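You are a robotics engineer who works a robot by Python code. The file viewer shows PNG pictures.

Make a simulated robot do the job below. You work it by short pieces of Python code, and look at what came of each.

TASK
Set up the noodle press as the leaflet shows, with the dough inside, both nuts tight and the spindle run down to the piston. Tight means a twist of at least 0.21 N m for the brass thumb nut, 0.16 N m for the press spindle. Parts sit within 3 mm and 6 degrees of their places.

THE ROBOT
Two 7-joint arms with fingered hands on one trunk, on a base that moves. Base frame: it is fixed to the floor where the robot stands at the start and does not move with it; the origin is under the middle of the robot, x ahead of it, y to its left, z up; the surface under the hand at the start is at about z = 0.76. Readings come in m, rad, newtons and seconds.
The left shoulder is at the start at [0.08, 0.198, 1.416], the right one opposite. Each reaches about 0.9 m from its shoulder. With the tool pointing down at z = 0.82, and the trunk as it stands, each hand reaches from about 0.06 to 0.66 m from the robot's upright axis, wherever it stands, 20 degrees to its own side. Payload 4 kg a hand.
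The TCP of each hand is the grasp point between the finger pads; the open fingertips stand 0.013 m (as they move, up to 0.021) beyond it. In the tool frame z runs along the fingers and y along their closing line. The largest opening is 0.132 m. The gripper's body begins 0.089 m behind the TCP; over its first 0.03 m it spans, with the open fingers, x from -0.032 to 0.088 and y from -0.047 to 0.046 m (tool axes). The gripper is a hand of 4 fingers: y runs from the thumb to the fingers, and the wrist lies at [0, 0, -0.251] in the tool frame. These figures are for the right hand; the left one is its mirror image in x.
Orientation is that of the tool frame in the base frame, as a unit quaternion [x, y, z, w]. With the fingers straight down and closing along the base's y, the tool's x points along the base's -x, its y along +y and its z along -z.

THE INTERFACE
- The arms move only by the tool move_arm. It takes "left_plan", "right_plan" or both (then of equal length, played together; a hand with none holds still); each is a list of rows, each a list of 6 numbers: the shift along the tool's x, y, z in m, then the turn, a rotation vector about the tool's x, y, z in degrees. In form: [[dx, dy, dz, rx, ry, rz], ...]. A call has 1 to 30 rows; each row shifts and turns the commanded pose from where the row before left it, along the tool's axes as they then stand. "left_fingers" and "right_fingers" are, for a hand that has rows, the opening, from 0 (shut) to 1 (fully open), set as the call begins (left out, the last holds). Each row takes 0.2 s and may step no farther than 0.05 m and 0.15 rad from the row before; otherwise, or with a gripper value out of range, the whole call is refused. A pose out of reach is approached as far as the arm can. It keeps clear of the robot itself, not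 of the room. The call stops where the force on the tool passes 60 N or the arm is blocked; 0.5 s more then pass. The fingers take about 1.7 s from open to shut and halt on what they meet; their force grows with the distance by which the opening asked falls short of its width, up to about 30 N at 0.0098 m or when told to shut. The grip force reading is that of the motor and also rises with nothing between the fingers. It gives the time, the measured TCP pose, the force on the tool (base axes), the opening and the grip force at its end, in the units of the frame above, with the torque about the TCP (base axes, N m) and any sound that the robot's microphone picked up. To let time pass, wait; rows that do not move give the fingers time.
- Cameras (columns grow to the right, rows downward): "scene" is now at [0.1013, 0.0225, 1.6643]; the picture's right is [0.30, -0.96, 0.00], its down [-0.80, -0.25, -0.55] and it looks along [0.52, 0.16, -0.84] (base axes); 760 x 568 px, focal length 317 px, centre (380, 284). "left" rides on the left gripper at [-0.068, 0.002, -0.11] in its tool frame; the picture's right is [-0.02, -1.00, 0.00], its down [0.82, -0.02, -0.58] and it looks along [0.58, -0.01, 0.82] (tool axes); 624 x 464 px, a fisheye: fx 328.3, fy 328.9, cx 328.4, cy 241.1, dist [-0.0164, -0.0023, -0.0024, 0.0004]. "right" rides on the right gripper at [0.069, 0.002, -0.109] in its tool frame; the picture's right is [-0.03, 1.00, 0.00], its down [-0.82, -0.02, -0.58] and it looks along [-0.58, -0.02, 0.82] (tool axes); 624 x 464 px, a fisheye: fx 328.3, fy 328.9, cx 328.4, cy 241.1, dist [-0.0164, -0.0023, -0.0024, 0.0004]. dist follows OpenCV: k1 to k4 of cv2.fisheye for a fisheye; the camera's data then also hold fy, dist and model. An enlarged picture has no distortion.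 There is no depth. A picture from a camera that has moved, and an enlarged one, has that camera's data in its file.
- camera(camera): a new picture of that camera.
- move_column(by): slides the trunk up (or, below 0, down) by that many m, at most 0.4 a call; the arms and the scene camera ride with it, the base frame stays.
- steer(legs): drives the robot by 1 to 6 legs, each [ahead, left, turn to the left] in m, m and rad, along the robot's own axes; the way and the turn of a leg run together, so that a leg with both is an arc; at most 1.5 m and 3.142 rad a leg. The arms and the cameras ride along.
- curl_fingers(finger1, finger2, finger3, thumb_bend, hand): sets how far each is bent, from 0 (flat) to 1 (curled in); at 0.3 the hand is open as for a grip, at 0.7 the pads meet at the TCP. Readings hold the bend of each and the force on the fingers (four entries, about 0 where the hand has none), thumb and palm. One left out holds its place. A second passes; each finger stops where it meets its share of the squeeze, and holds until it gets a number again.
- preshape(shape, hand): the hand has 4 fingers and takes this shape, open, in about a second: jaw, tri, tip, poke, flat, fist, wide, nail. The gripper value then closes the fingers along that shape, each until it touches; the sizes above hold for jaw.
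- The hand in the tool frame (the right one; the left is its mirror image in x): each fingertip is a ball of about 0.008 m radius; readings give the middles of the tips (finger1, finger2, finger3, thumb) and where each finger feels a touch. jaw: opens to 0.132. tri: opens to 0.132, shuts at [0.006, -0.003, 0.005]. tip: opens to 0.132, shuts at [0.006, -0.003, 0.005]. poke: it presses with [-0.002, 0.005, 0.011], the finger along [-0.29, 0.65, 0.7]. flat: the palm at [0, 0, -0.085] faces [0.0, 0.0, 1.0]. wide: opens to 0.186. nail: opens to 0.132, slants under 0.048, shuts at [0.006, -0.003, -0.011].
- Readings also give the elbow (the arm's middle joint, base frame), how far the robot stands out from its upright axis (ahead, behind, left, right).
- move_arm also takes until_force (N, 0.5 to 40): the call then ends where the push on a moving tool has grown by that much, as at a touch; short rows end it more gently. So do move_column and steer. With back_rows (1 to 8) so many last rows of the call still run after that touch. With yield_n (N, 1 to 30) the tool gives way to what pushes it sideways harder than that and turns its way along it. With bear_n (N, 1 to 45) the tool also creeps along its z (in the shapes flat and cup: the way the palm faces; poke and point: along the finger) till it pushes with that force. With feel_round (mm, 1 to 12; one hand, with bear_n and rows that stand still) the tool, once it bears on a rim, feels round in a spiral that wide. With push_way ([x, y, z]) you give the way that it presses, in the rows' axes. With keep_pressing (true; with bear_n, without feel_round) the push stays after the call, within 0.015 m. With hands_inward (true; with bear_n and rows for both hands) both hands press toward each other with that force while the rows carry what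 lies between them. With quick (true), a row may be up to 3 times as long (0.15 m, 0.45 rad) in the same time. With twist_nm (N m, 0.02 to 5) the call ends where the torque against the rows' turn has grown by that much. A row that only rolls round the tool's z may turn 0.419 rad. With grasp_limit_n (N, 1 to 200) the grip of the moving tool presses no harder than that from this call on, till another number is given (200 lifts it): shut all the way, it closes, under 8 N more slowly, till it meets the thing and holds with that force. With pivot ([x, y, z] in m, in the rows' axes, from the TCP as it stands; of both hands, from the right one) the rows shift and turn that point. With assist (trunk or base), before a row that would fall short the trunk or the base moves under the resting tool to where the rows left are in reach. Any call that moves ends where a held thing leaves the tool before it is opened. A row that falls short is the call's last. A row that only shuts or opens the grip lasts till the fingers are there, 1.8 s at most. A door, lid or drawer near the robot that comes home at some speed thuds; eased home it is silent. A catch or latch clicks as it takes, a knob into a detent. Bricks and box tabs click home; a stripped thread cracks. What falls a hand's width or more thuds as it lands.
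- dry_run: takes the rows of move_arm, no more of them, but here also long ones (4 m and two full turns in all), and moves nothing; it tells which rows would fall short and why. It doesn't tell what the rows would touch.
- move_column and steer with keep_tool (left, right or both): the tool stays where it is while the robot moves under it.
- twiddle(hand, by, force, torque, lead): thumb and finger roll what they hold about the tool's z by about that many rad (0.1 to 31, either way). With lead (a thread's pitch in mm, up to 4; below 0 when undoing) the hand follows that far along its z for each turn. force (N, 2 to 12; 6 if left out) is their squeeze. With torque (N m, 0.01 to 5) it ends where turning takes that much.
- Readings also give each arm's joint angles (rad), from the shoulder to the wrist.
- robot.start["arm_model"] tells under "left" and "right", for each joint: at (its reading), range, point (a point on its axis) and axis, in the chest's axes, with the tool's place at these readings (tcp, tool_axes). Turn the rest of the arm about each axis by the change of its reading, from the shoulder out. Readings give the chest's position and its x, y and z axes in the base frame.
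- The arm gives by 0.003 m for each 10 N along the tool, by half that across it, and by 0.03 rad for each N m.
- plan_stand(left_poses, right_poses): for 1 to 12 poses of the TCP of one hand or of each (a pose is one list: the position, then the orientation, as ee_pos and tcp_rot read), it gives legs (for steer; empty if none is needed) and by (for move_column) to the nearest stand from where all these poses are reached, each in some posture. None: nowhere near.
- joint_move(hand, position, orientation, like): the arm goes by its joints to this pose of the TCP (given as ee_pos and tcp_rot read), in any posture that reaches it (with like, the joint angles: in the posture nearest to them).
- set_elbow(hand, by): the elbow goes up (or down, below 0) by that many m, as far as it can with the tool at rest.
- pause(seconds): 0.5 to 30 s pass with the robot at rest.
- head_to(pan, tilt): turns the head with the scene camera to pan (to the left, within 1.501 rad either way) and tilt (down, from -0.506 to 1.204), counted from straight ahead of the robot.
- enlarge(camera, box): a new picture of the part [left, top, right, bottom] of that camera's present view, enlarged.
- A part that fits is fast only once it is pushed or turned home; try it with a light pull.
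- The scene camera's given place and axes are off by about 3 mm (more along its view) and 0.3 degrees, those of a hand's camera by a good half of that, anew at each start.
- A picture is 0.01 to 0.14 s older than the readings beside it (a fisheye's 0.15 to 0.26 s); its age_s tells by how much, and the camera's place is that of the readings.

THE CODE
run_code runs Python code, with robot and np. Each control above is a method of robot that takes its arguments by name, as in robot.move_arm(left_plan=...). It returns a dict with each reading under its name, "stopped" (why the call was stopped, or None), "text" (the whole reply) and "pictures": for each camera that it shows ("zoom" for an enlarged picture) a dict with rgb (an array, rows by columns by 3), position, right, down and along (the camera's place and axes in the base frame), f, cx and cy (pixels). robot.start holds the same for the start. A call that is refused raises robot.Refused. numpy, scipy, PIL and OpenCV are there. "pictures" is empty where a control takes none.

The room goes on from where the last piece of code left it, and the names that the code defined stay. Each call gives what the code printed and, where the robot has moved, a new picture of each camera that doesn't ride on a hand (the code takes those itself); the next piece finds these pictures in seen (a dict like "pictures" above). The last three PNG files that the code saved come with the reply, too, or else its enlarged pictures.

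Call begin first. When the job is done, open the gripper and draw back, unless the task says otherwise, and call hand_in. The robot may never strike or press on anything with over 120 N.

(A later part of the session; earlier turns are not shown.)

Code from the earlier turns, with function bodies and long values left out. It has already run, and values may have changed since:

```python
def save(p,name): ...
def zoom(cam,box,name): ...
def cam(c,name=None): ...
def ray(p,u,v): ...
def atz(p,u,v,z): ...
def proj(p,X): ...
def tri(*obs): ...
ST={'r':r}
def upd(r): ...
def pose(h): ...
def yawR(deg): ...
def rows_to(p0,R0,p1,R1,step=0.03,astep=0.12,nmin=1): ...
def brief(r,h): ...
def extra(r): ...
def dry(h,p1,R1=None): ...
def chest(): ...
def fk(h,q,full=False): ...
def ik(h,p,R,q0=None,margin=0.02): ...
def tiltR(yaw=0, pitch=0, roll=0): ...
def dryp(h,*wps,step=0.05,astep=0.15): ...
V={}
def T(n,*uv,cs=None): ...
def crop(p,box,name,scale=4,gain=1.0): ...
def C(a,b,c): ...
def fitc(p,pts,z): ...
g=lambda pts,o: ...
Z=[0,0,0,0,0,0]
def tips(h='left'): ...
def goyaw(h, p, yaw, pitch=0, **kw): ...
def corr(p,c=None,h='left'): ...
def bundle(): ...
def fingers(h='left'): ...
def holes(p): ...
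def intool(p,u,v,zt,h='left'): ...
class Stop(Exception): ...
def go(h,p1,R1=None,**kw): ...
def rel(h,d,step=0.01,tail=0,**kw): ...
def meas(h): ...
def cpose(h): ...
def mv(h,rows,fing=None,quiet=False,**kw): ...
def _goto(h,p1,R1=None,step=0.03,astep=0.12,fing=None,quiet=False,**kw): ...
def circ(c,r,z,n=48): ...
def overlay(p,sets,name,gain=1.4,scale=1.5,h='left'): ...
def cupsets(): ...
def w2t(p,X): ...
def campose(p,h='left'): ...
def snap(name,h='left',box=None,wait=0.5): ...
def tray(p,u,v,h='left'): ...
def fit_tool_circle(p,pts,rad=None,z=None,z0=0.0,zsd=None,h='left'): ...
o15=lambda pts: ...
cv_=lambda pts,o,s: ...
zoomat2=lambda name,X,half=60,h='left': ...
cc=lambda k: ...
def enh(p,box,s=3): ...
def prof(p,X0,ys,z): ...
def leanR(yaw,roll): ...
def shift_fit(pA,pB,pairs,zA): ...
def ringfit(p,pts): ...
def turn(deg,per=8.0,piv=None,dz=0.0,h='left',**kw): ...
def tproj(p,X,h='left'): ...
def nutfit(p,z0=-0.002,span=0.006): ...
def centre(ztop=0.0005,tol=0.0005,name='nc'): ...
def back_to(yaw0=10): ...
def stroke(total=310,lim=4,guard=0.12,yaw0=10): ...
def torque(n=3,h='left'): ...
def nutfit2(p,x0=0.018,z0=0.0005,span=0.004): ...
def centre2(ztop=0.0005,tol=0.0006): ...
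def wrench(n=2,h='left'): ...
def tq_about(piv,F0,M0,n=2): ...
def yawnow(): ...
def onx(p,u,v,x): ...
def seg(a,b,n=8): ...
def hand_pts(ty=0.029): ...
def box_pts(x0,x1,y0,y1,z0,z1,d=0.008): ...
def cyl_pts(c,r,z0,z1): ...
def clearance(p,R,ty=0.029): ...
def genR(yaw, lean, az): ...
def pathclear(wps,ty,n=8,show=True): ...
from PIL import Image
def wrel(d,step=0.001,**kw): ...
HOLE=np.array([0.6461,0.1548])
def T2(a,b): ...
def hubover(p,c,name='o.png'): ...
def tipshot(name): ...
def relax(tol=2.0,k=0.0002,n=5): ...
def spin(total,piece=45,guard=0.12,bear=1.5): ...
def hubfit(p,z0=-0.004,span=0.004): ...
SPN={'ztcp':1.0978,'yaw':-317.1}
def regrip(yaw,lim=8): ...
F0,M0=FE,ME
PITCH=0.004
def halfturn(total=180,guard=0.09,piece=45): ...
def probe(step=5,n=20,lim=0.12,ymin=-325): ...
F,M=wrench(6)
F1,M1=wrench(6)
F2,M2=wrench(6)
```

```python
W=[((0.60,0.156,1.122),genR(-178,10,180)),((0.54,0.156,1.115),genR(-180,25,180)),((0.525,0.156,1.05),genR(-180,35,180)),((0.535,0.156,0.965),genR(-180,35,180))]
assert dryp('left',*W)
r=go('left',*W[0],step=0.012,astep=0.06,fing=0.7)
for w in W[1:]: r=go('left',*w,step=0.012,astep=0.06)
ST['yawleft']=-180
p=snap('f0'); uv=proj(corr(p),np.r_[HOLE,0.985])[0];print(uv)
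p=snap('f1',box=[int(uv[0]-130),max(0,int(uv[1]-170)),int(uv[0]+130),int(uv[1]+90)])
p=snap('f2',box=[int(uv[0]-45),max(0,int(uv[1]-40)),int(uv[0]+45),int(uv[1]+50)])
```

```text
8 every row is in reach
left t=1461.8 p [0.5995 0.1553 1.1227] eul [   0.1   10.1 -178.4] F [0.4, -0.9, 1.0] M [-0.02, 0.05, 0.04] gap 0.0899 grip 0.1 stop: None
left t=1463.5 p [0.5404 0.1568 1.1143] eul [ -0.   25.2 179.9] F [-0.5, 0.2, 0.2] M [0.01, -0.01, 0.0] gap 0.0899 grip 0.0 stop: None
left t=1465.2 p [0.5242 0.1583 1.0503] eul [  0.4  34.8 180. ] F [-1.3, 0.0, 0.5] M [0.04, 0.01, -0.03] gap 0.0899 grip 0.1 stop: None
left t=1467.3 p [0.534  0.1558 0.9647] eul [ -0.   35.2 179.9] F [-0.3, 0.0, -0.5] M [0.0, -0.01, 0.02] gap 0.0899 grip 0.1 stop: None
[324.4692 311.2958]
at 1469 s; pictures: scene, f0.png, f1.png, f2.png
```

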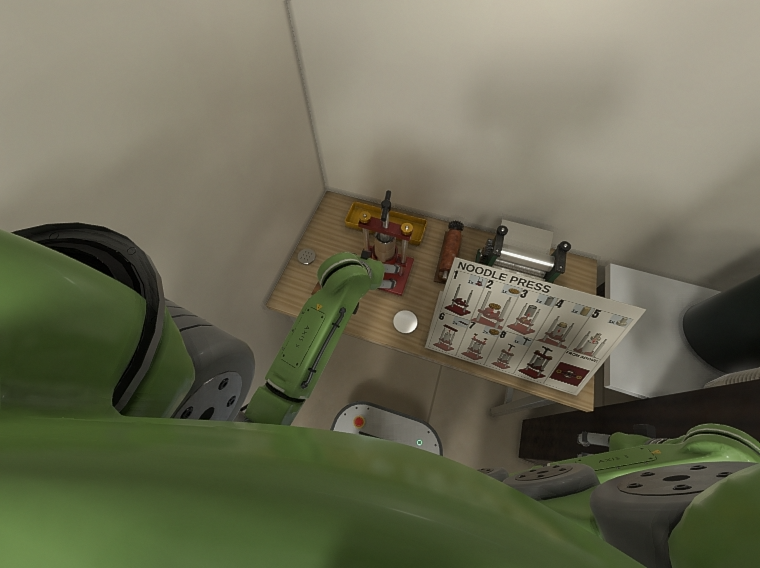

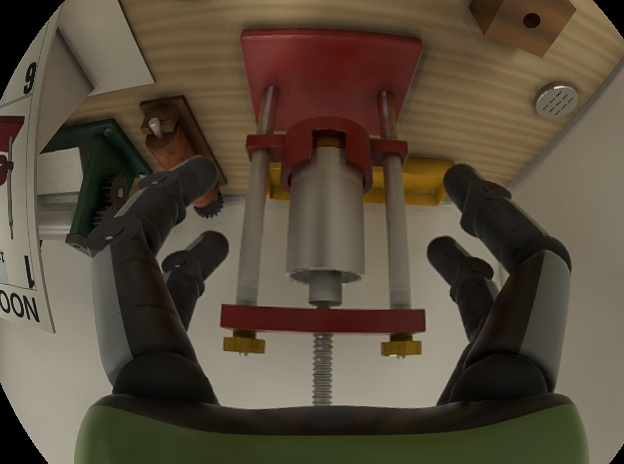

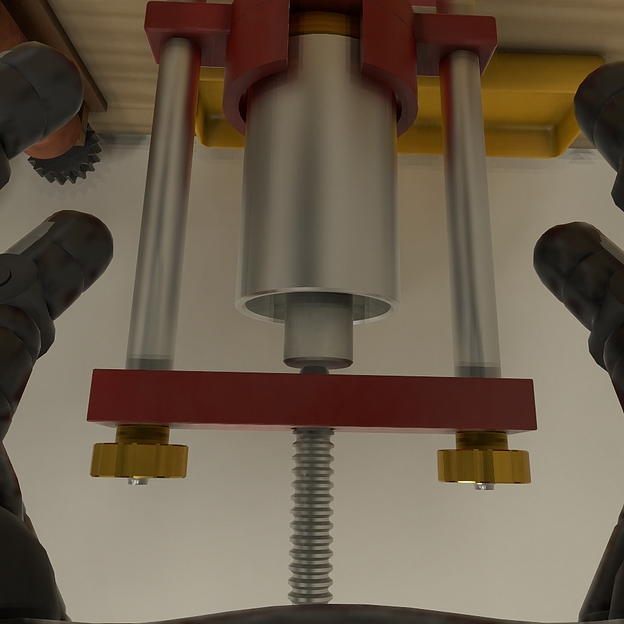

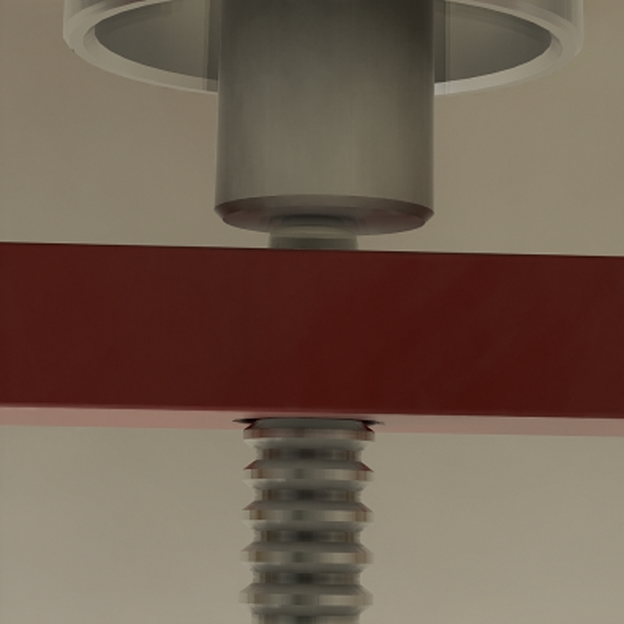

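```python
W=[((0.47,0.22,0.99),genR(-180,30,180)),((0.44,0.28,1.0),genR(-180,25,180))]
assert dryp('left',*W)
r=go('left',*W[0],step=0.012,fing=1.0)
r=go('left',*W[1],step=0.012)
r=upd(robot.pause(seconds=2)); print(r['stops so far'], r['left_wrist_force'], r['right_wrist_force'], r['right_finger_gap'])
zoom('scene',[255,160,495,340],'s1.png')
zoom('scene',[330,180,450,300],'s2.png')
Image.fromarray(np.asarray(robot.start['pictures']['scene']['rgb'])).save('start.png')
```

```text
4 every row is in reach
left t=1471.2 p [0.4706 0.2195 0.9909] eul [ -0.3  30.  179.7] F [-0.4, -0.4, -0.1] M [-0.02, -0.01, 0.04] gap 0.1323 grip 0.1 stop: None
left t=1472.4 p [0.4701 0.2191 0.9902] eul [ -0.3  30.1 179.7] F [0.2, -0.2, -0.1] M [0.01, 0.04, 0.01] gap 0.1323 grip 0.1 stop: stopped in row 2 (left hand): the arm was blocked (arm near the robot's body); the commanded pose is now the measured one
   > stopped in row 2 (left hand): the arm was blocked (arm near the robot's body); the commanded pose is now the measured one
Traceback (most recent call last):
  File "code192", line 4, in <module>
    r=go('left',*W[1],step=0.012)
  File "code34", line 6, in go
    if r['stopped'] or 'out of reach' in r['text']: raise Stop(r['stopped'] or 'reach')
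                                                    ^^^^^^^^^^^^^^^^^^^^^^^^^^^^^^^^^^^
Stop: stopped in row 2 (left hand): the arm was blocked (arm near the robot's body); the commanded pose is now the measured one
at 1472 s; pictures: scene
```

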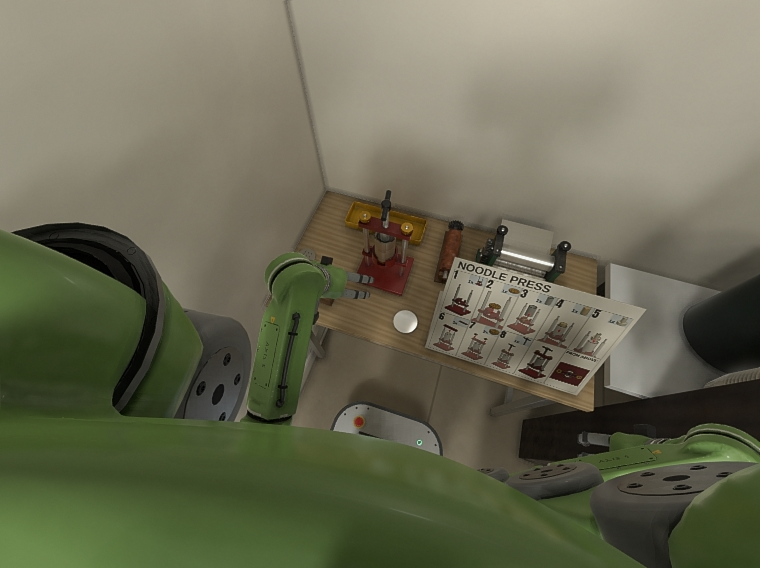

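```python
r=_goto('left',(0.485,0.215,0.995),genR(-180,26,180),step=0.005,astep=0.03)
r=upd(robot.pause(seconds=2)); print(r['stops so far'], r['left_wrist_force'], r['right_wrist_force'], r['left_elbow'])
zoom('scene',[330,180,450,300],'s2.png')
p=snap('f3')
Image.fromarray(np.asarray(robot.start['pictures']['scene']['rgb'])).save('start.png')
```

```text
left t=1473.6 p [0.4856 0.216  0.9966] eul [ -0.3  26.  179.7] F [-0.1, 0.7, -0.4] M [-0.02, 0.01, 0.02] gap 0.1323 grip 0.0 stop: None
2 [0.7, -0.1, 0.6] [0.1, 0.5, 0.4] [0.0872, 0.1893, 1.113]
at 1476 s; pictures: scene, s2.png, f3.png, start.png
```

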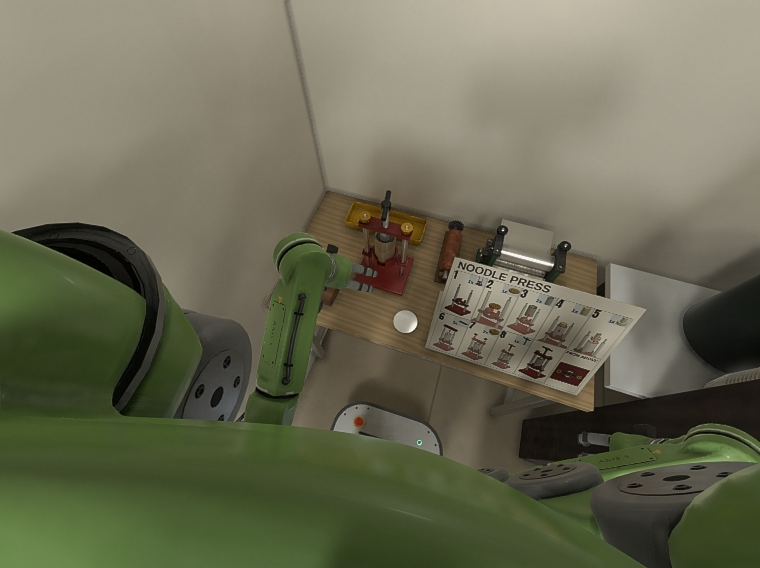

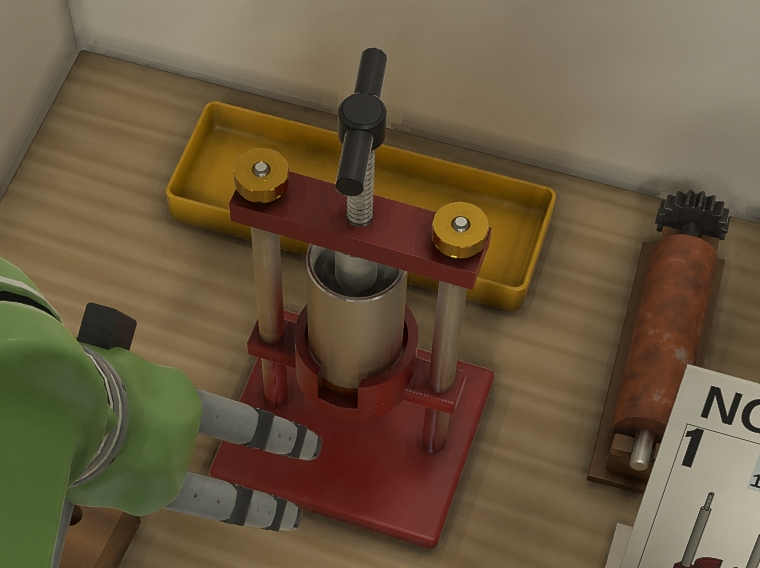

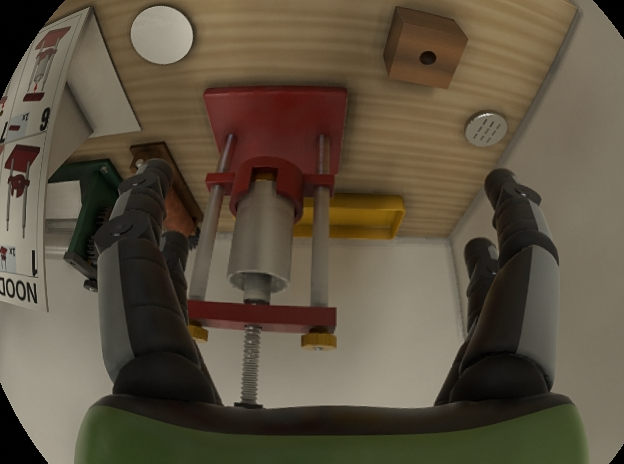

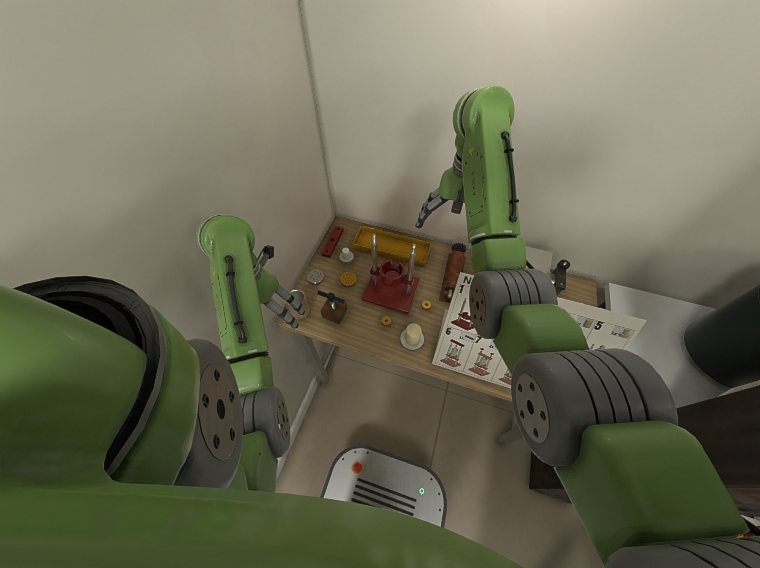

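```python
p=V['k2']; P,R=p['tcp']
a=intool(p,294,266,0.003); b=intool(p,310,620,0.003)
d=R.apply(b-a); ang=np.degrees(np.arctan2(d[1],d[0])); print('handle dir',ang,'hand',np.degrees(np.arctan2(*R.apply([1,0,0])[[1,0]])))
s1=intool(p,80,340,P[2]-1.0198)
e1=intool(p,42,247,P[2]-1.002); e2=intool(p,573,314,P[2]-1.002); e=R.apply(e2-e1); print('bar dir',np.degrees(np.arctan2(e[1],e[0])))
p=V['q0']; P,R=p['tcp']
a=intool(p,319,248,0.004); b=intool(p,303,620,0.004); d=R.apply(b-a); print('start handle dir',np.degrees(np.arctan2(d[1],d[0])),'hand',np.degrees(np.arctan2(*R.apply([1,0,0])[[1,0]])))
```

```text
handle dir 7.3598235087980886 hand 4.002430850489261
bar dir 88.21069457843613
start handle dir 177.22181550337572 hand 177.96653163204536
at 1476 s; pictures: none, as the robot has not moved
```

```python
W=[((0.52,0.18,1.05),genR(-180,27,180)),((0.54,0.156,1.115),genR(-180,25,180)),((0.60,0.156,1.122),genR(-178,10,180)),(np.r_[HOLE,1.112],tiltR(-172.6))]
assert dryp('left',*W)
r=go('left',*W[0],step=0.012,astep=0.06,fing=0.25)
for w in W[1:]: r=go('left',*w,step=0.012,astep=0.06)
SPN['yaw']=-172.6; SPN['ztcp']=1.0818; ST['yawleft']=-172.6
F0,M0=wrench(4)
def grip_here(lim=10):
    yaw=SPN['yaw']
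    r=go('left',np.r_[HOLE,SPN['ztcp']+0.012],tiltR(yaw),step=0.004,quiet=True)
    r=go('left',np.r_[HOLE,SPN['ztcp']],tiltR(yaw),step=0.003,quiet=True,until_force=3.5)
    for i in range(3):
        p=snap('hb',box=[250,150,410,310]); c,s=hubfit(p,-0.004+(meas('left')[0][2]-SPN['ztcp'])); print('  hub',c*1000,'%.3f'%s,meas('left')[0])
        if np.linalg.norm(c[:2])<0.0008 or i==2: break
        rel('left',[c[0],c[1],0],0.002,tail=1,quiet=True)
    hubover(p,c)
    r=mv('left',[Z]*6,0.0,grasp_limit_n=lim,quiet=True); fingers()
grip_here(12)
print(wrench(2))
```

```text
8 every row is in reach
left t=1478.2 p [0.5209 0.1814 1.0495] eul [   0.2   27.2 -179.8] F [0.5, -0.3, -0.6] M [0.0, -0.02, -0.03] gap 0.032 grip 11.4 stop: None
left t=1480.0 p [0.5405 0.1552 1.1153] eul [  0.2  24.7 179.9] F [-0.2, -0.5, 0.4] M [-0.04, -0.04, 0.0] gap 0.032 grip 0.0 stop: None
left t=1481.8 p [0.5997 0.1561 1.1221] eul [   0.3   10.  -177.9] F [0.6, -0.4, -0.1] M [0.01, 0.0, 0.0] gap 0.032 grip 0.1 stop: None
left t=1483.2 p [0.6469 0.1542 1.1123] eul [  -0.    -0.3 -172.7] F [-0.1, -0.4, 0.3] M [-0.02, 0.01, -0.03] gap 0.032 grip 0.1 stop: None
  hub [ 0.2 -0.1 -3.9] 0.091 [0.6459 0.1549 1.0819]
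 forces [10.9, 11.0, 10.8, 0.0, 10.2, 0.0] bend [0.68, 0.68, 0.67, 0.67] tips [[-0.0181, 0.0125, 0.0047], [0.0176, 0.0107, 0.0051], [0.0179, -0.013, 0.0044], [-0.0179, -0.0119, 0.0051]] touch [[-0.0183, 0.0069, 0.0031], [0.0181, 0.0056, 0.0043], [0.0187, -0.0081, 0.0045], [-0.0185, -0.0068, 0.0041]]
(array([-0.1 , -1.05, -3.45]), array([-0.015,  0.03 ,  0.005]))
at 1493 s; pictures: scene, hb.png, o.png
```

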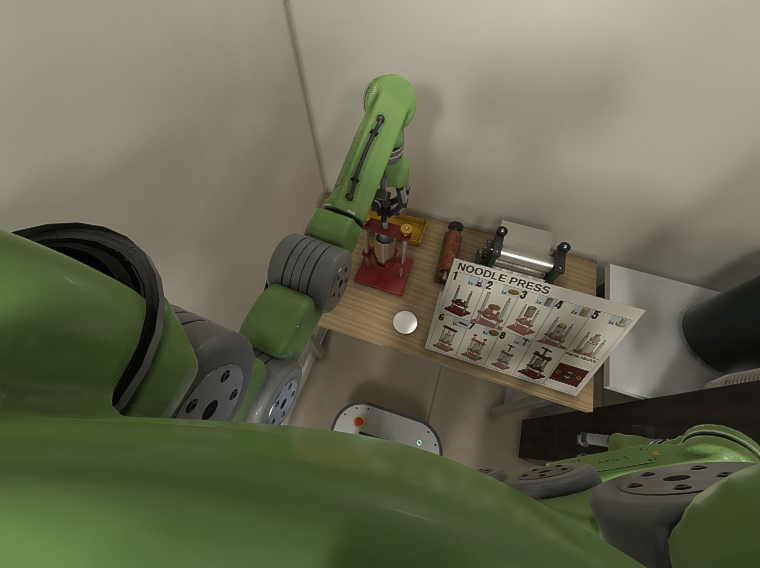

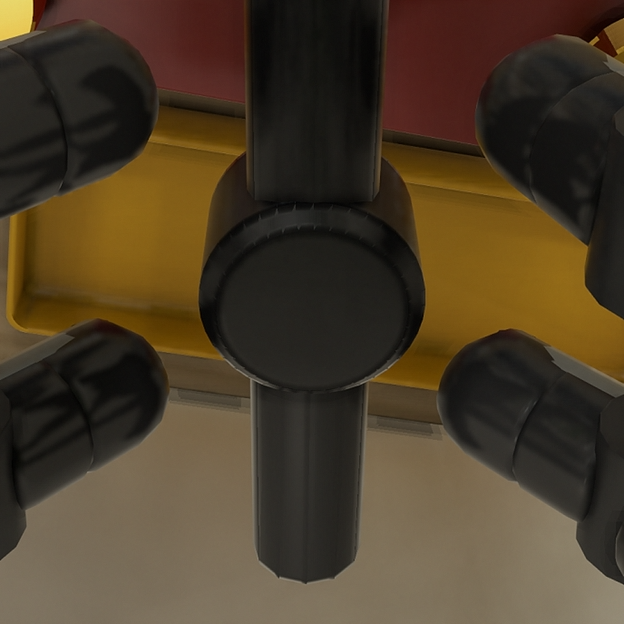

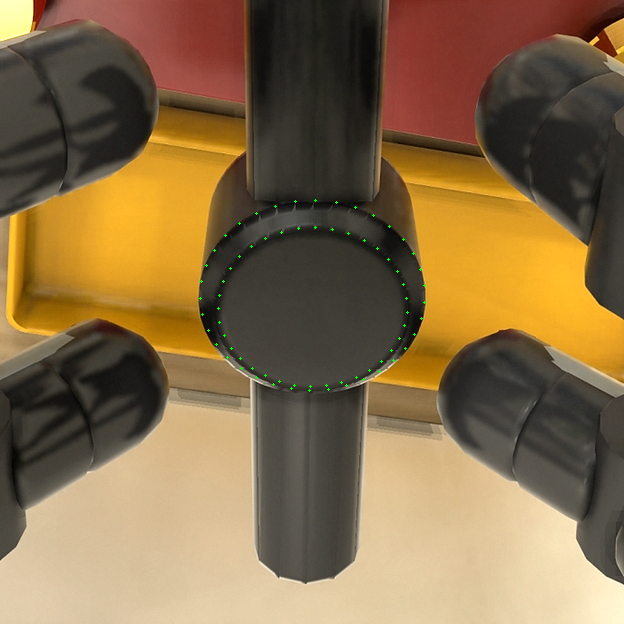

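```python
OUT={'deg':0.0}
def unstep(d,per=5,guard=None):
    ya=yawnow(); kw={} if guard is None else {'twist_nm':guard}
    r=turn(-d,per=per,dz=-PITCH*d/360,quiet=True,**kw)
    dd=(yawnow()-ya+10)%360-10; SPN['yaw']+=dd; SPN['ztcp']+=PITCH*dd/360; OUT['deg']+=dd; ST['yawleft']=SPN['yaw']
    F,M=wrench(2)
    print('out %.0f yaw %.1f z %.4f (exp %.4f)'%(OUT['deg'],SPN['yaw'],meas('left')[0][2],SPN['ztcp']),np.round(F-F0,1),'tq %.3f'%(M-M0)[2],r['stopped'] or '')
    if np.linalg.norm((F-F0)[:2])>3.5: relax(tol=2.5)
    return r,(M-M0)[2]
for i in range(8):
    r,t=unstep(2,per=1)
    assert abs(t)<0.4
r,t=unstep(-130-SPN['yaw'],guard=0.25)
z=tipshot('u0')
```

```text
out 1 yaw -171.1 z 1.0810 (exp 1.0818) [-0.6 -1.4 -3.5] tq -0.123 
out 4 yaw -168.9 z 1.0810 (exp 1.0818) [-1.3 -1.1 -3.8] tq -0.198 
out 5 yaw -167.2 z 1.0809 (exp 1.0819) [-0.8 -1.9 -3.9] tq -0.232 
out 7 yaw -165.2 z 1.0809 (exp 1.0819) [-1.1 -0.6 -3.6] tq -0.182 
out 9 yaw -163.5 z 1.0810 (exp 1.0819) [-1.3 -1.4 -4.1] tq -0.133 
out 11 yaw -161.4 z 1.0810 (exp 1.0819) [-1.  -1.  -3.8] tq -0.133 
out 13 yaw -159.7 z 1.0809 (exp 1.0819) [-1.  -0.8 -3.7] tq -0.093 
out 15 yaw -157.2 z 1.0810 (exp 1.0820) [-1.  -1.3 -3.2] tq -0.038 
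out 42 yaw -130.2 z 1.0813 (exp 1.0823) [-0.8 -0.7 -3.6] tq -0.023 
u0 [0.6474 0.1558 1.0813] pred [[382.5811 320.9515]] [0.0769, -0.0004, 1.4212]
at 1511 s; pictures: scene, tmp0.png, u0.png
```

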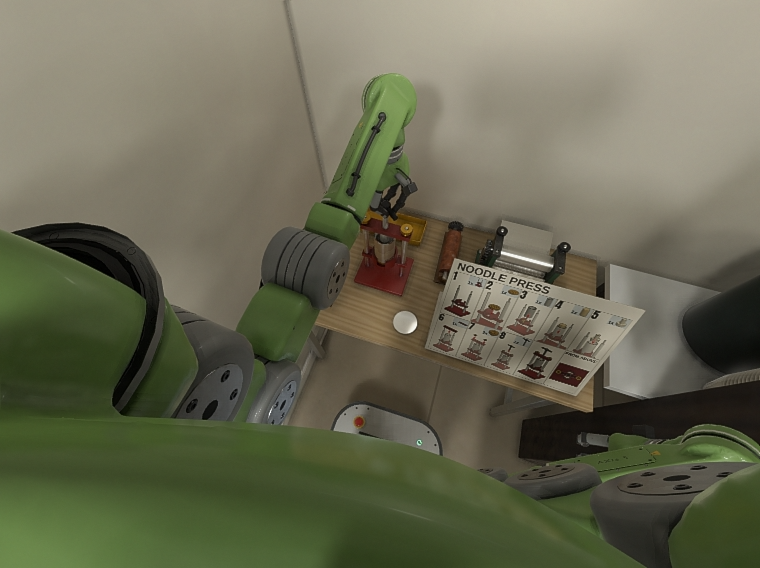

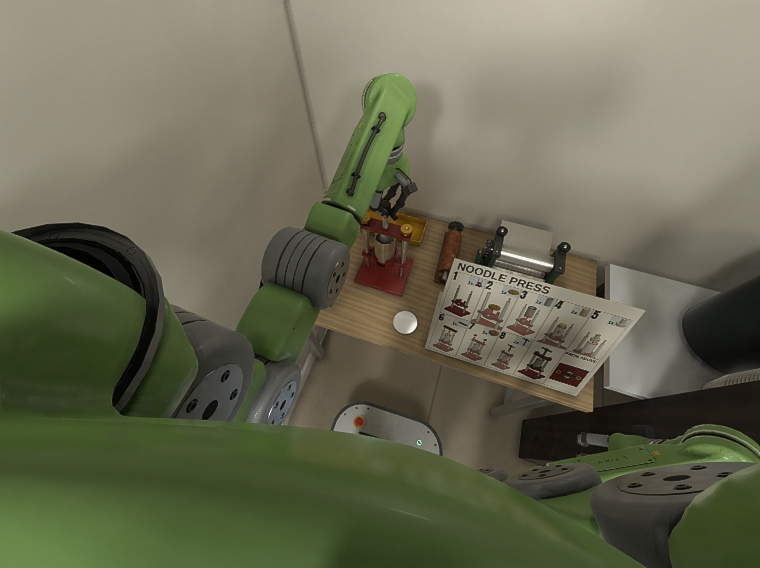

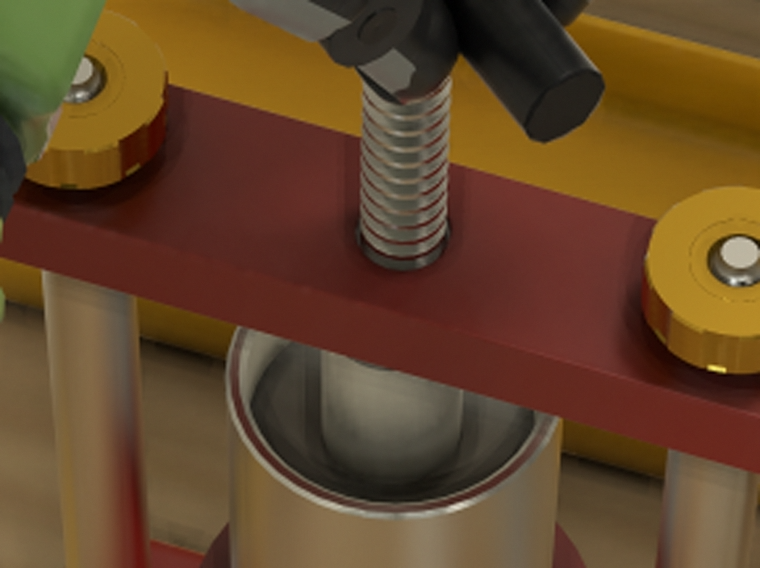

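```python
def unstroke():
    regrip(SPN['yaw']-180,lim=10)
    tot=-130-SPN['yaw']
    for k in range(3):
        r,t=unstep(tot/3,per=6,guard=0.2)
        if r['stopped']: raise Stop(r['stopped'])
for i in range(5): unstroke()
z=tipshot('u1')
```

```text
hub [ 0.8    0.8   -3.271] 0.090 [0.6465 0.1546 1.083 ]
  hub [-0.7   -0.1   -4.371] 0.094 [0.645  0.1553 1.0819]
 forces [9.5, 8.1, 8.2, 0.0, 10.0, 0.0] bend [0.68, 0.68, 0.68, 0.67] tips [[-0.0181, 0.0117, 0.0052], [0.0185, 0.0117, 0.0055], [0.0174, -0.0123, 0.0042], [-0.0183, -0.0127, 0.0046]] touch [[-0.0187, 0.0072, 0.0039], [0.0187, 0.0071, 0.0045], [0.0179, -0.007, 0.0043], [-0.0177, -0.0073, 0.0044]]
out 102 yaw -250.3 z 1.0824 (exp 1.0829) [ 0.1 -1.3  0.4] tq -0.028 
out 162 yaw -190.3 z 1.0836 (exp 1.0836) [ 2.7 -0.5 -2.1] tq -0.013 
out 223 yaw -130.1 z 1.0842 (exp 1.0843) [ 2.7  0.  -1.8] tq -0.028 
  hub [ 1.1     0.5    -3.4727] 0.090 [0.6469 0.1554 1.0848]
  hub [-1.3    -0.1    -4.6727] 0.091 [0.6443 0.1546 1.0836]
  hub [ 1.1    -0.7    -2.9727] 0.090 [0.646  0.1556 1.0853]
 forces [8.7, 10.1, 9.4, 0.1, 10.2, 0.0] bend [0.68, 0.68, 0.67, 0.67] tips [[-0.0179, 0.0114, 0.0049], [0.0177, 0.0117, 0.0053], [0.0181, -0.0136, 0.0053], [-0.0179, -0.0122, 0.0051]] touch [[-0.0175, 0.0073, 0.0048], [0.0183, 0.0074, 0.005], [0.0174, -0.0065, 0.0036], [-0.0183, -0.007, 0.0051]]
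out 283 yaw -249.6 z 1.0846 (exp 1.0849) [-1.1 -1.4 -2.3] tq 0.003 
out 343 yaw -189.9 z 1.0863 (exp 1.0856) [-1.6 -1.6 -2.6] tq -0.017 
out 403 yaw -129.7 z 1.0867 (exp 1.0863) [-0.9 -3.1 -2.4] tq -0.028 
  hub [-1.     -0.4    -4.0771] 0.094 [0.645  0.1547 1.0862]
  hub [ 1.7    -0.1    -1.8771] 0.091 [0.6463 0.1558 1.0884]
  hub [-1.3     0.2    -4.0771] 0.093 [0.645  0.1538 1.0862]
 forces [8.1, 9.0, 9.6, 0.0, 8.0, 0.1] bend [0.68, 0.67, 0.68, 0.67] tips [[-0.0177, 0.0126, 0.0034], [0.0177, 0.0114, 0.005], [0.0179, -0.0119, 0.0044], [-0.0172, -0.0125, 0.0053]] touch [[-0.0179, 0.0067, 0.0038], [0.0183, 0.0078, 0.0035], [0.018, -0.0073, 0.0052], [-0.0174, -0.007, 0.004]]
out 463 yaw -249.9 z 1.0878 (exp 1.0869) [-1.4 -0.1 -3.6] tq -0.028 
out 523 yaw -189.7 z 1.0883 (exp 1.0876) [ 1.4  1.6 -3.5] tq -0.017 
out 583 yaw -129.5 z 1.0871 (exp 1.0883) [ 1.2  2.8 -6.4] tq -0.007 
  hub [-0.1     0.5    -3.3785] 0.092 [0.6456 0.1537 1.0889]
 forces [8.7, 9.2, 9.0, 0.0, 9.9, 0.0] bend [0.67, 0.67, 0.68, 0.67] tips [[-0.018, 0.0133, 0.0044], [0.0176, 0.0138, 0.005], [0.0184, -0.0124, 0.005], [-0.0191, -0.0106, 0.0048]] touch [[-0.0177, 0.0082, 0.0037], [0.0191, 0.0078, 0.0053], [0.0179, -0.0061, 0.0039], [-0.0181, -0.0061, 0.005]]
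out 643 yaw -249.2 z 1.0890 (exp 1.0889) [3.3 0.1 0.3] tq -0.017 
out 703 yaw -189.6 z 1.0894 (exp 1.0896) [ 1.   2.4 -0.1] tq -0.033 
out 763 yaw -129.9 z 1.0904 (exp 1.0903) [-1.4  1.3 -2.3] tq -0.002 
  hub [ 2.3    -0.1    -2.2745] 0.092 [0.6458 0.156  1.092 ]
  hub [-1.      0.2    -3.2745] 0.092 [0.645  0.1532 1.091 ]
  hub [-1.      0.2    -3.1745] 0.091 [0.6449 0.1532 1.0911]
 forces [8.8, 9.3, 7.9, 0.0, 8.8, 0.0] bend [0.68, 0.68, 0.67, 0.66] tips [[-0.0181, 0.012, 0.0051], [0.0186, 0.0111, 0.0053], [0.0177, -0.0127, 0.0054], [-0.0191, -0.0134, 0.0046]] touch [[-0.0184, 0.0068, 0.0039], [0.0176, 0.0062, 0.0056], [0.0181, -0.0076, 0.0035], [-0.0193, -0.0081, 0.004]]
out 822 yaw -250.5 z 1.0905 (exp 1.0909) [ 0.7 -0.8 -0.1] tq 0.003 
out 882 yaw -190.3 z 1.0914 (exp 1.0916) [ 6.  -1.2 -1.6] tq -0.053 
   side [ 7.275 -0.375 -1.225] M [-0.03   -0.0175 -0.0125] [0.6463 0.1535 1.0914]
   side [ 3.575  0.125 -1.325] M [ 0.005   0.0375 -0.0125] [0.6465 0.1535 1.0913]
   side [ 0.725 -1.175 -3.825] M [-0.02    0.0125 -0.0125] [0.6481 0.1543 1.0915]
out 943 yaw -129.8 z 1.0925 (exp 1.0923) [ 1.1  1.9 -3.3] tq -0.028 
u1 [0.6467 0.1549 1.0927] pred [[392.2872 318.2846]] [0.0766, 0.0017, 1.4172]
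at 1635 s; pictures: scene, o.png, tmp0.png, u1.png
```

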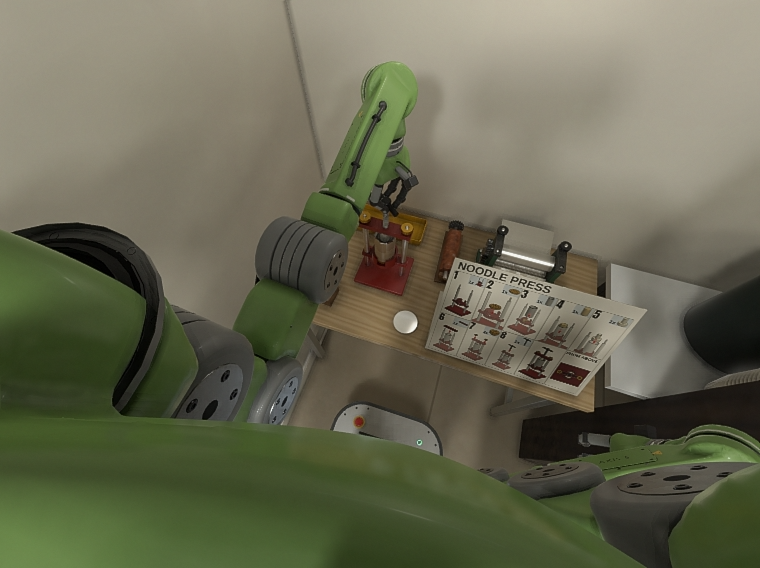

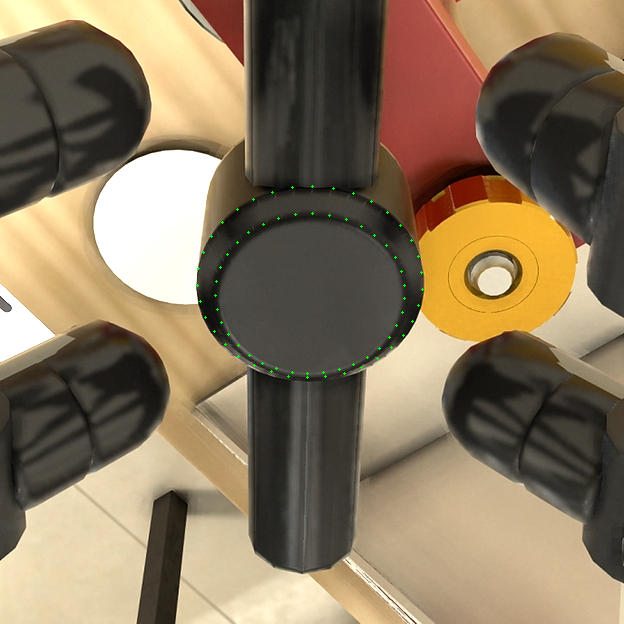

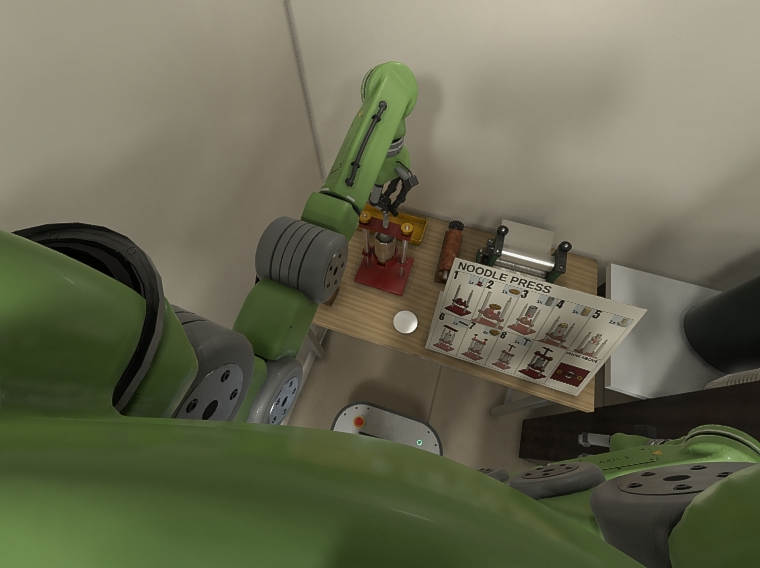

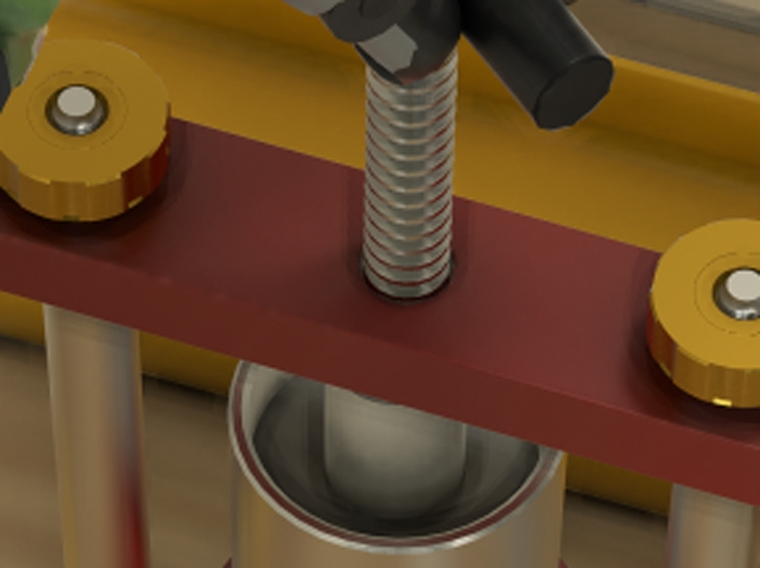

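```python
for i in range(3): unstroke()
z=tipshot('u2')
```

```text
hub [-0.1     1.7    -2.1758] 0.089 [0.646  0.1534 1.0941]
  hub [-1.     -1.     -3.5758] 0.094 [0.644  0.1549 1.0927]
  hub [ 0.5    -0.7    -2.3758] 0.090 [0.6459 0.1556 1.0939]
 forces [8.9, 9.0, 9.1, 0.1, 9.5, 0.0] bend [0.68, 0.68, 0.67, 0.67] tips [[-0.0181, 0.0126, 0.0055], [0.0178, 0.0122, 0.005], [0.0181, -0.0129, 0.0048], [-0.0186, -0.0131, 0.0053]] touch [[-0.0183, 0.0061, 0.0053], [0.0177, 0.0071, 0.0054], [0.018, -0.0066, 0.0047], [-0.0186, -0.0078, 0.0052]]
out 1003 yaw -249.6 z 1.0941 (exp 1.0929) [-0.6 -1.2  0. ] tq -0.017 
out 1063 yaw -189.6 z 1.0947 (exp 1.0936) [-0.3 -1.4 -2.3] tq 0.008 
out 1123 yaw -129.6 z 1.0957 (exp 1.0943) [-0.4 -2.6 -3.2] tq -0.017 
  hub [ 2.      0.2    -2.3772] 0.090 [0.6472 0.1561 1.0959]
  hub [-1.     -0.1    -3.5772] 0.090 [0.6441 0.1545 1.0947]
  hub [ 0.2     0.2    -3.0772] 0.090 [0.6456 0.1545 1.0952]
 forces [9.0, 8.9, 8.3, 0.1, 9.7, 0.0] bend [0.68, 0.68, 0.68, 0.67] tips [[-0.0175, 0.0115, 0.0052], [0.0175, 0.0119, 0.0046], [0.0182, -0.0122, 0.0054], [-0.019, -0.0122, 0.0048]] touch [[-0.0181, 0.0068, 0.0036], [0.0182, 0.0074, 0.0037], [0.0185, -0.0077, 0.0041], [-0.0188, -0.0064, 0.0041]]
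out 1183 yaw -249.3 z 1.0946 (exp 1.0949) [ 2.7 -0.5 -1.6] tq -0.058 
out 1243 yaw -189.6 z 1.0955 (exp 1.0956) [ 3.5 -2.1 -2.8] tq -0.017 
   side [ 3.725 -1.325 -2.875] M [-0.03   -0.0225 -0.0125] [0.6457 0.1549 1.0955]
   side [ 3.325 -0.825 -2.075] M [-0.005  -0.0425 -0.0325] [0.6457 0.1548 1.0955]
   side [ 0.475  0.625 -2.225] M [ 0.005  -0.0325 -0.0275] [0.6461 0.1547 1.0955]
out 1303 yaw -129.6 z 1.0960 (exp 1.0963) [-2.1  2.6 -4.5] tq -0.028 
  hub [ 1.4     0.2    -2.8781] 0.091 [0.6474 0.1553 1.0974]
  hub [-0.4    -0.4    -2.9781] 0.091 [0.6441 0.1537 1.0973]
 forces [8.4, 8.7, 9.4, 0.1, 9.2, 0.0] bend [0.68, 0.68, 0.68, 0.67] tips [[-0.0176, 0.0115, 0.0049], [0.018, 0.012, 0.0041], [0.018, -0.0119, 0.0047], [-0.0188, -0.012, 0.0045]] touch [[-0.0177, 0.007, 0.0042], [0.0183, 0.0071, 0.0045], [0.0176, -0.007, 0.0042], [-0.0188, -0.0071, 0.0039]]
out 1363 yaw -249.5 z 1.0968 (exp 1.0969) [ 3.7 -2.3  0.4] tq -0.023 
   side [ 3.275 -1.975 -0.025] M [ 0.03   -0.0075 -0.0275] [0.6452 0.1543 1.0968]
   side [ 2.775 -0.675 -0.075] M [ 0.03   -0.0375 -0.0175] [0.6453 0.1542 1.0967]
   side [ 0.825 -1.025 -0.525] M [ 0.005  -0.0225 -0.0075] [0.6455 0.1543 1.0966]
out 1423 yaw -189.7 z 1.0979 (exp 1.0976) [ 3.1  1.1 -1.1] tq -0.028 
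out 1483 yaw -129.7 z 1.0992 (exp 1.0983) [ 1.4  2.3 -0.8] tq -0.033 
u2 [0.6472 0.1562 1.0992] pred [[382.1414 313.2832]] [0.0757, -0.0006, 1.4162]
at 1719 s; pictures: scene, o.png, tmp0.png, u2.png
```

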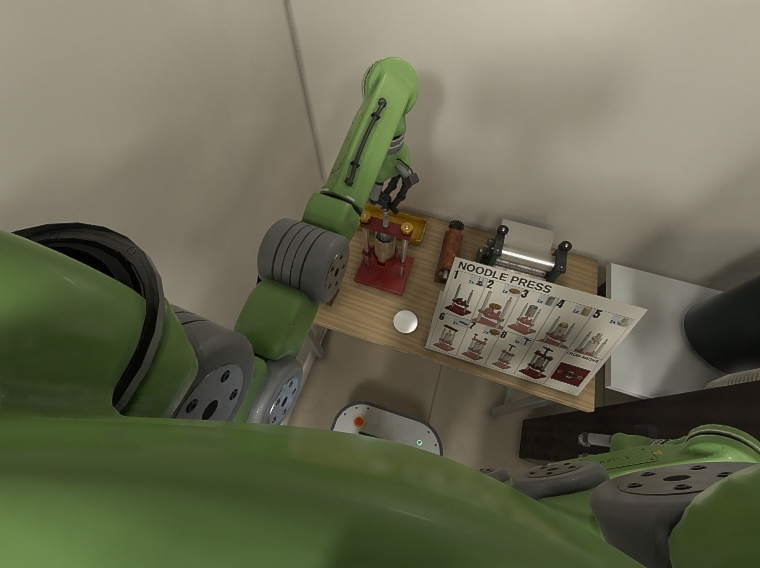

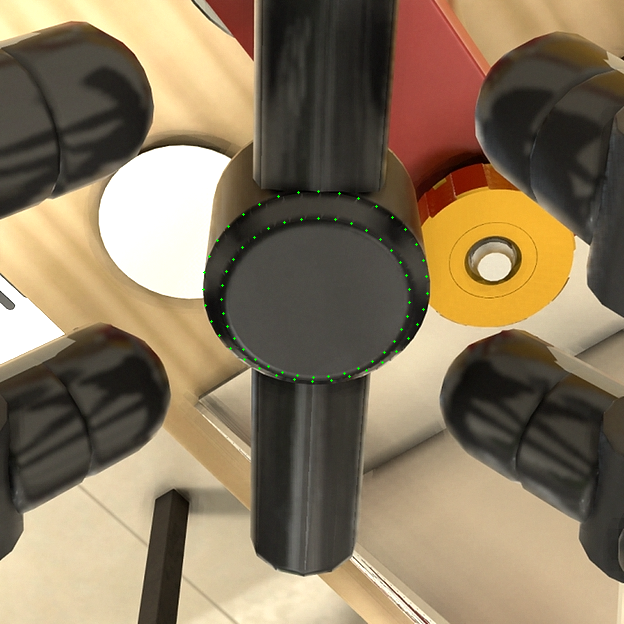

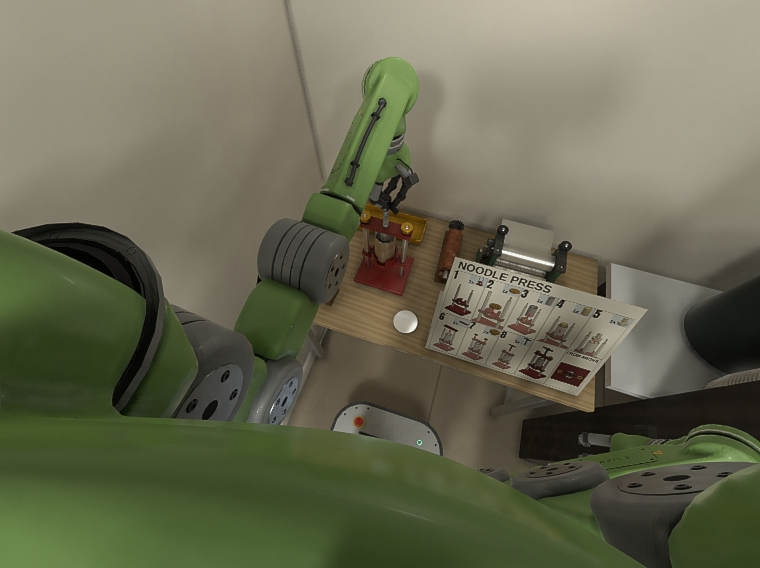

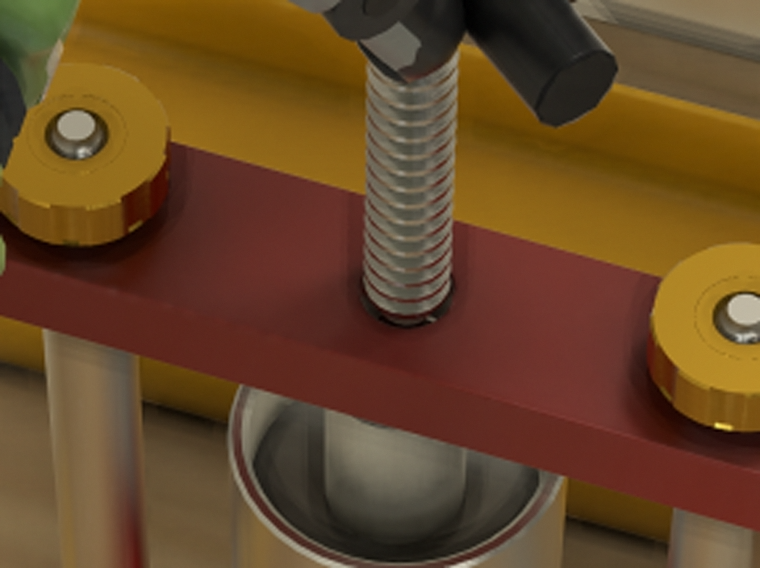

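```python
regrip(SPN['yaw']-180,lim=12)
for tgt in (-250,-190,-130,-70,-30,-10,0,10):
    r,t=unstep(tgt-SPN['yaw'],per=6,guard=0.2)
    if r['stopped'] or 'out of reach' in r['text']: print(r['text'][:300]); break
print(r['left_joint angles'])
zb=meas('left')[0][2]
r=rel('left',[0,0,-0.004],0.0007,until_force=3)
F,M=wrench(3);print(F-F0,meas('left')[0][2]-zb); fingers()
z=tipshot('u3')
```

```text
hub [ 1.1    -0.1    -2.2762] 0.089 [0.6455 0.1548 1.1   ]
  hub [ 0.5     0.8    -2.3762] 0.089 [0.6466 0.1531 1.0999]
  hub [-1.6    -0.1    -2.9762] 0.090 [0.6445 0.1534 1.0993]
 forces [11.5, 9.5, 9.4, 0.0, 11.6, 0.0] bend [0.68, 0.68, 0.68, 0.67] tips [[-0.0186, 0.0119, 0.0048], [0.018, 0.0123, 0.0048], [0.0183, -0.0114, 0.0046], [-0.0185, -0.0133, 0.0048]] touch [[-0.0187, 0.0066, 0.0052], [0.0182, 0.0067, 0.004], [0.0181, -0.0074, 0.0038], [-0.0186, -0.0068, 0.0047]]
out 1543 yaw -250.0 z 1.0988 (exp 1.0989) [2.1 0.  0.1] tq -0.013 
out 1603 yaw -190.1 z 1.0994 (exp 1.0996) [6.7 0.5 0.2] tq -0.013 
   side [ 6.025  0.075 -0.325] M [-0.01   -0.0025 -0.0325] [0.647  0.1532 1.0994]
   side [ 4.025  0.475 -0.075] M [ 0.     -0.0225 -0.0275] [0.6473 0.1533 1.0994]
   side [2.425 1.525 0.025] M [-0.01    0.0125 -0.0175] [0.6475 0.1532 1.0994]
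   side [ 0.475 -0.375 -0.525] M [ 0.005   0.0275 -0.0375] [0.648  0.1538 1.0994]
out 1663 yaw -129.9 z 1.1010 (exp 1.1003) [ 0.9  3.3 -1.9] tq 0.013 
out 1722 yaw -70.3 z 1.1016 (exp 1.1009) [-3.6  4.6 -6.8] tq -0.013 
   side [-3.275  4.075 -6.625] M [ 0.035   0.0175 -0.0025] [0.6456 0.1564 1.1016]
   side [-2.975  3.175 -6.025] M [ 0.055  -0.0125 -0.0025] [0.6455 0.1564 1.1015]
   side [-2.425  1.325 -5.675] M [ 0.06    0.0125 -0.0225] [0.6455 0.1565 1.1015]
   side [ 0.475  2.675 -6.575] M [ 0.055  -0.0025  0.0425] [0.6452 0.1565 1.1015]
   side [-0.925 -0.425 -7.025] M [ 0.06   -0.0175  0.0025] [0.6453 0.1567 1.1016]
out 1763 yaw -29.6 z 1.1024 (exp 1.1014) [-4.2 -1.7 -6.2] tq -0.002 
   side [-4.375 -2.275 -6.175] M [ 0.015   0.0675 -0.0325] [0.6447 0.1558 1.1024]
   side [-2.625  0.525 -6.725] M [0.025  0.0425 0.0075] [0.6447 0.1555 1.1025]
   side [ 1.275 -0.225 -7.375] M [0.035  0.0075 0.0125] [0.6444 0.1556 1.1025]
out 1783 yaw -10.1 z 1.1027 (exp 1.1016) [ 2.  -2.9 -6.6] tq -0.023 
   side [ 1.975 -1.825 -6.875] M [ 0.01    0.0575 -0.0125] [0.6444 0.1564 1.1027]
   side [-0.975 -1.775 -6.825] M [ 0.02    0.0175 -0.0375] [0.6446 0.1563 1.1027]
out 1792 yaw -0.3 z 1.1038 (exp 1.1017) [-0.1  0.2 -1. ] tq -0.013 
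out 1803 yaw 10.4 z 1.1037 (exp 1.1018) [ 0.3  0.  -0.9] tq -0.007 
[-0.082, 0.15, 1.484, 0.251, 0.923, -2.414, 2.751]
left t=1778.9 p [0.6448 0.1558 1.1091] eul [-0.1  0.2 10.1] F [0.4, 0.1, -0.5] M [0.01, -0.01, -0.01] gap 0.0094 grip 12.2 stop: None
[-0.275  -0.6917 -0.7917] 0.007100000000000106
 forces [11.7, 10.5, 10.9, 0.0, 11.3, 0.0] bend [0.68, 0.68, 0.68, 0.67] tips [[-0.0184, 0.0115, 0.0063], [0.018, 0.0114, 0.0051], [0.0183, -0.0114, 0.0046], [-0.0186, -0.0126, 0.0051]] touch [[-0.018, 0.0066, 0.005], [0.0183, 0.0067, 0.0049], [0.0178, -0.0075, 0.0041], [-0.019, -0.0066, 0.0049]]
u3 [0.6452 0.1549 1.1108] pred [[388.0634 311.6789]] [0.0753, -0.0006, 1.4161]
at 1781 s; pictures: scene, o.png, tmp0.png, u3.png
```

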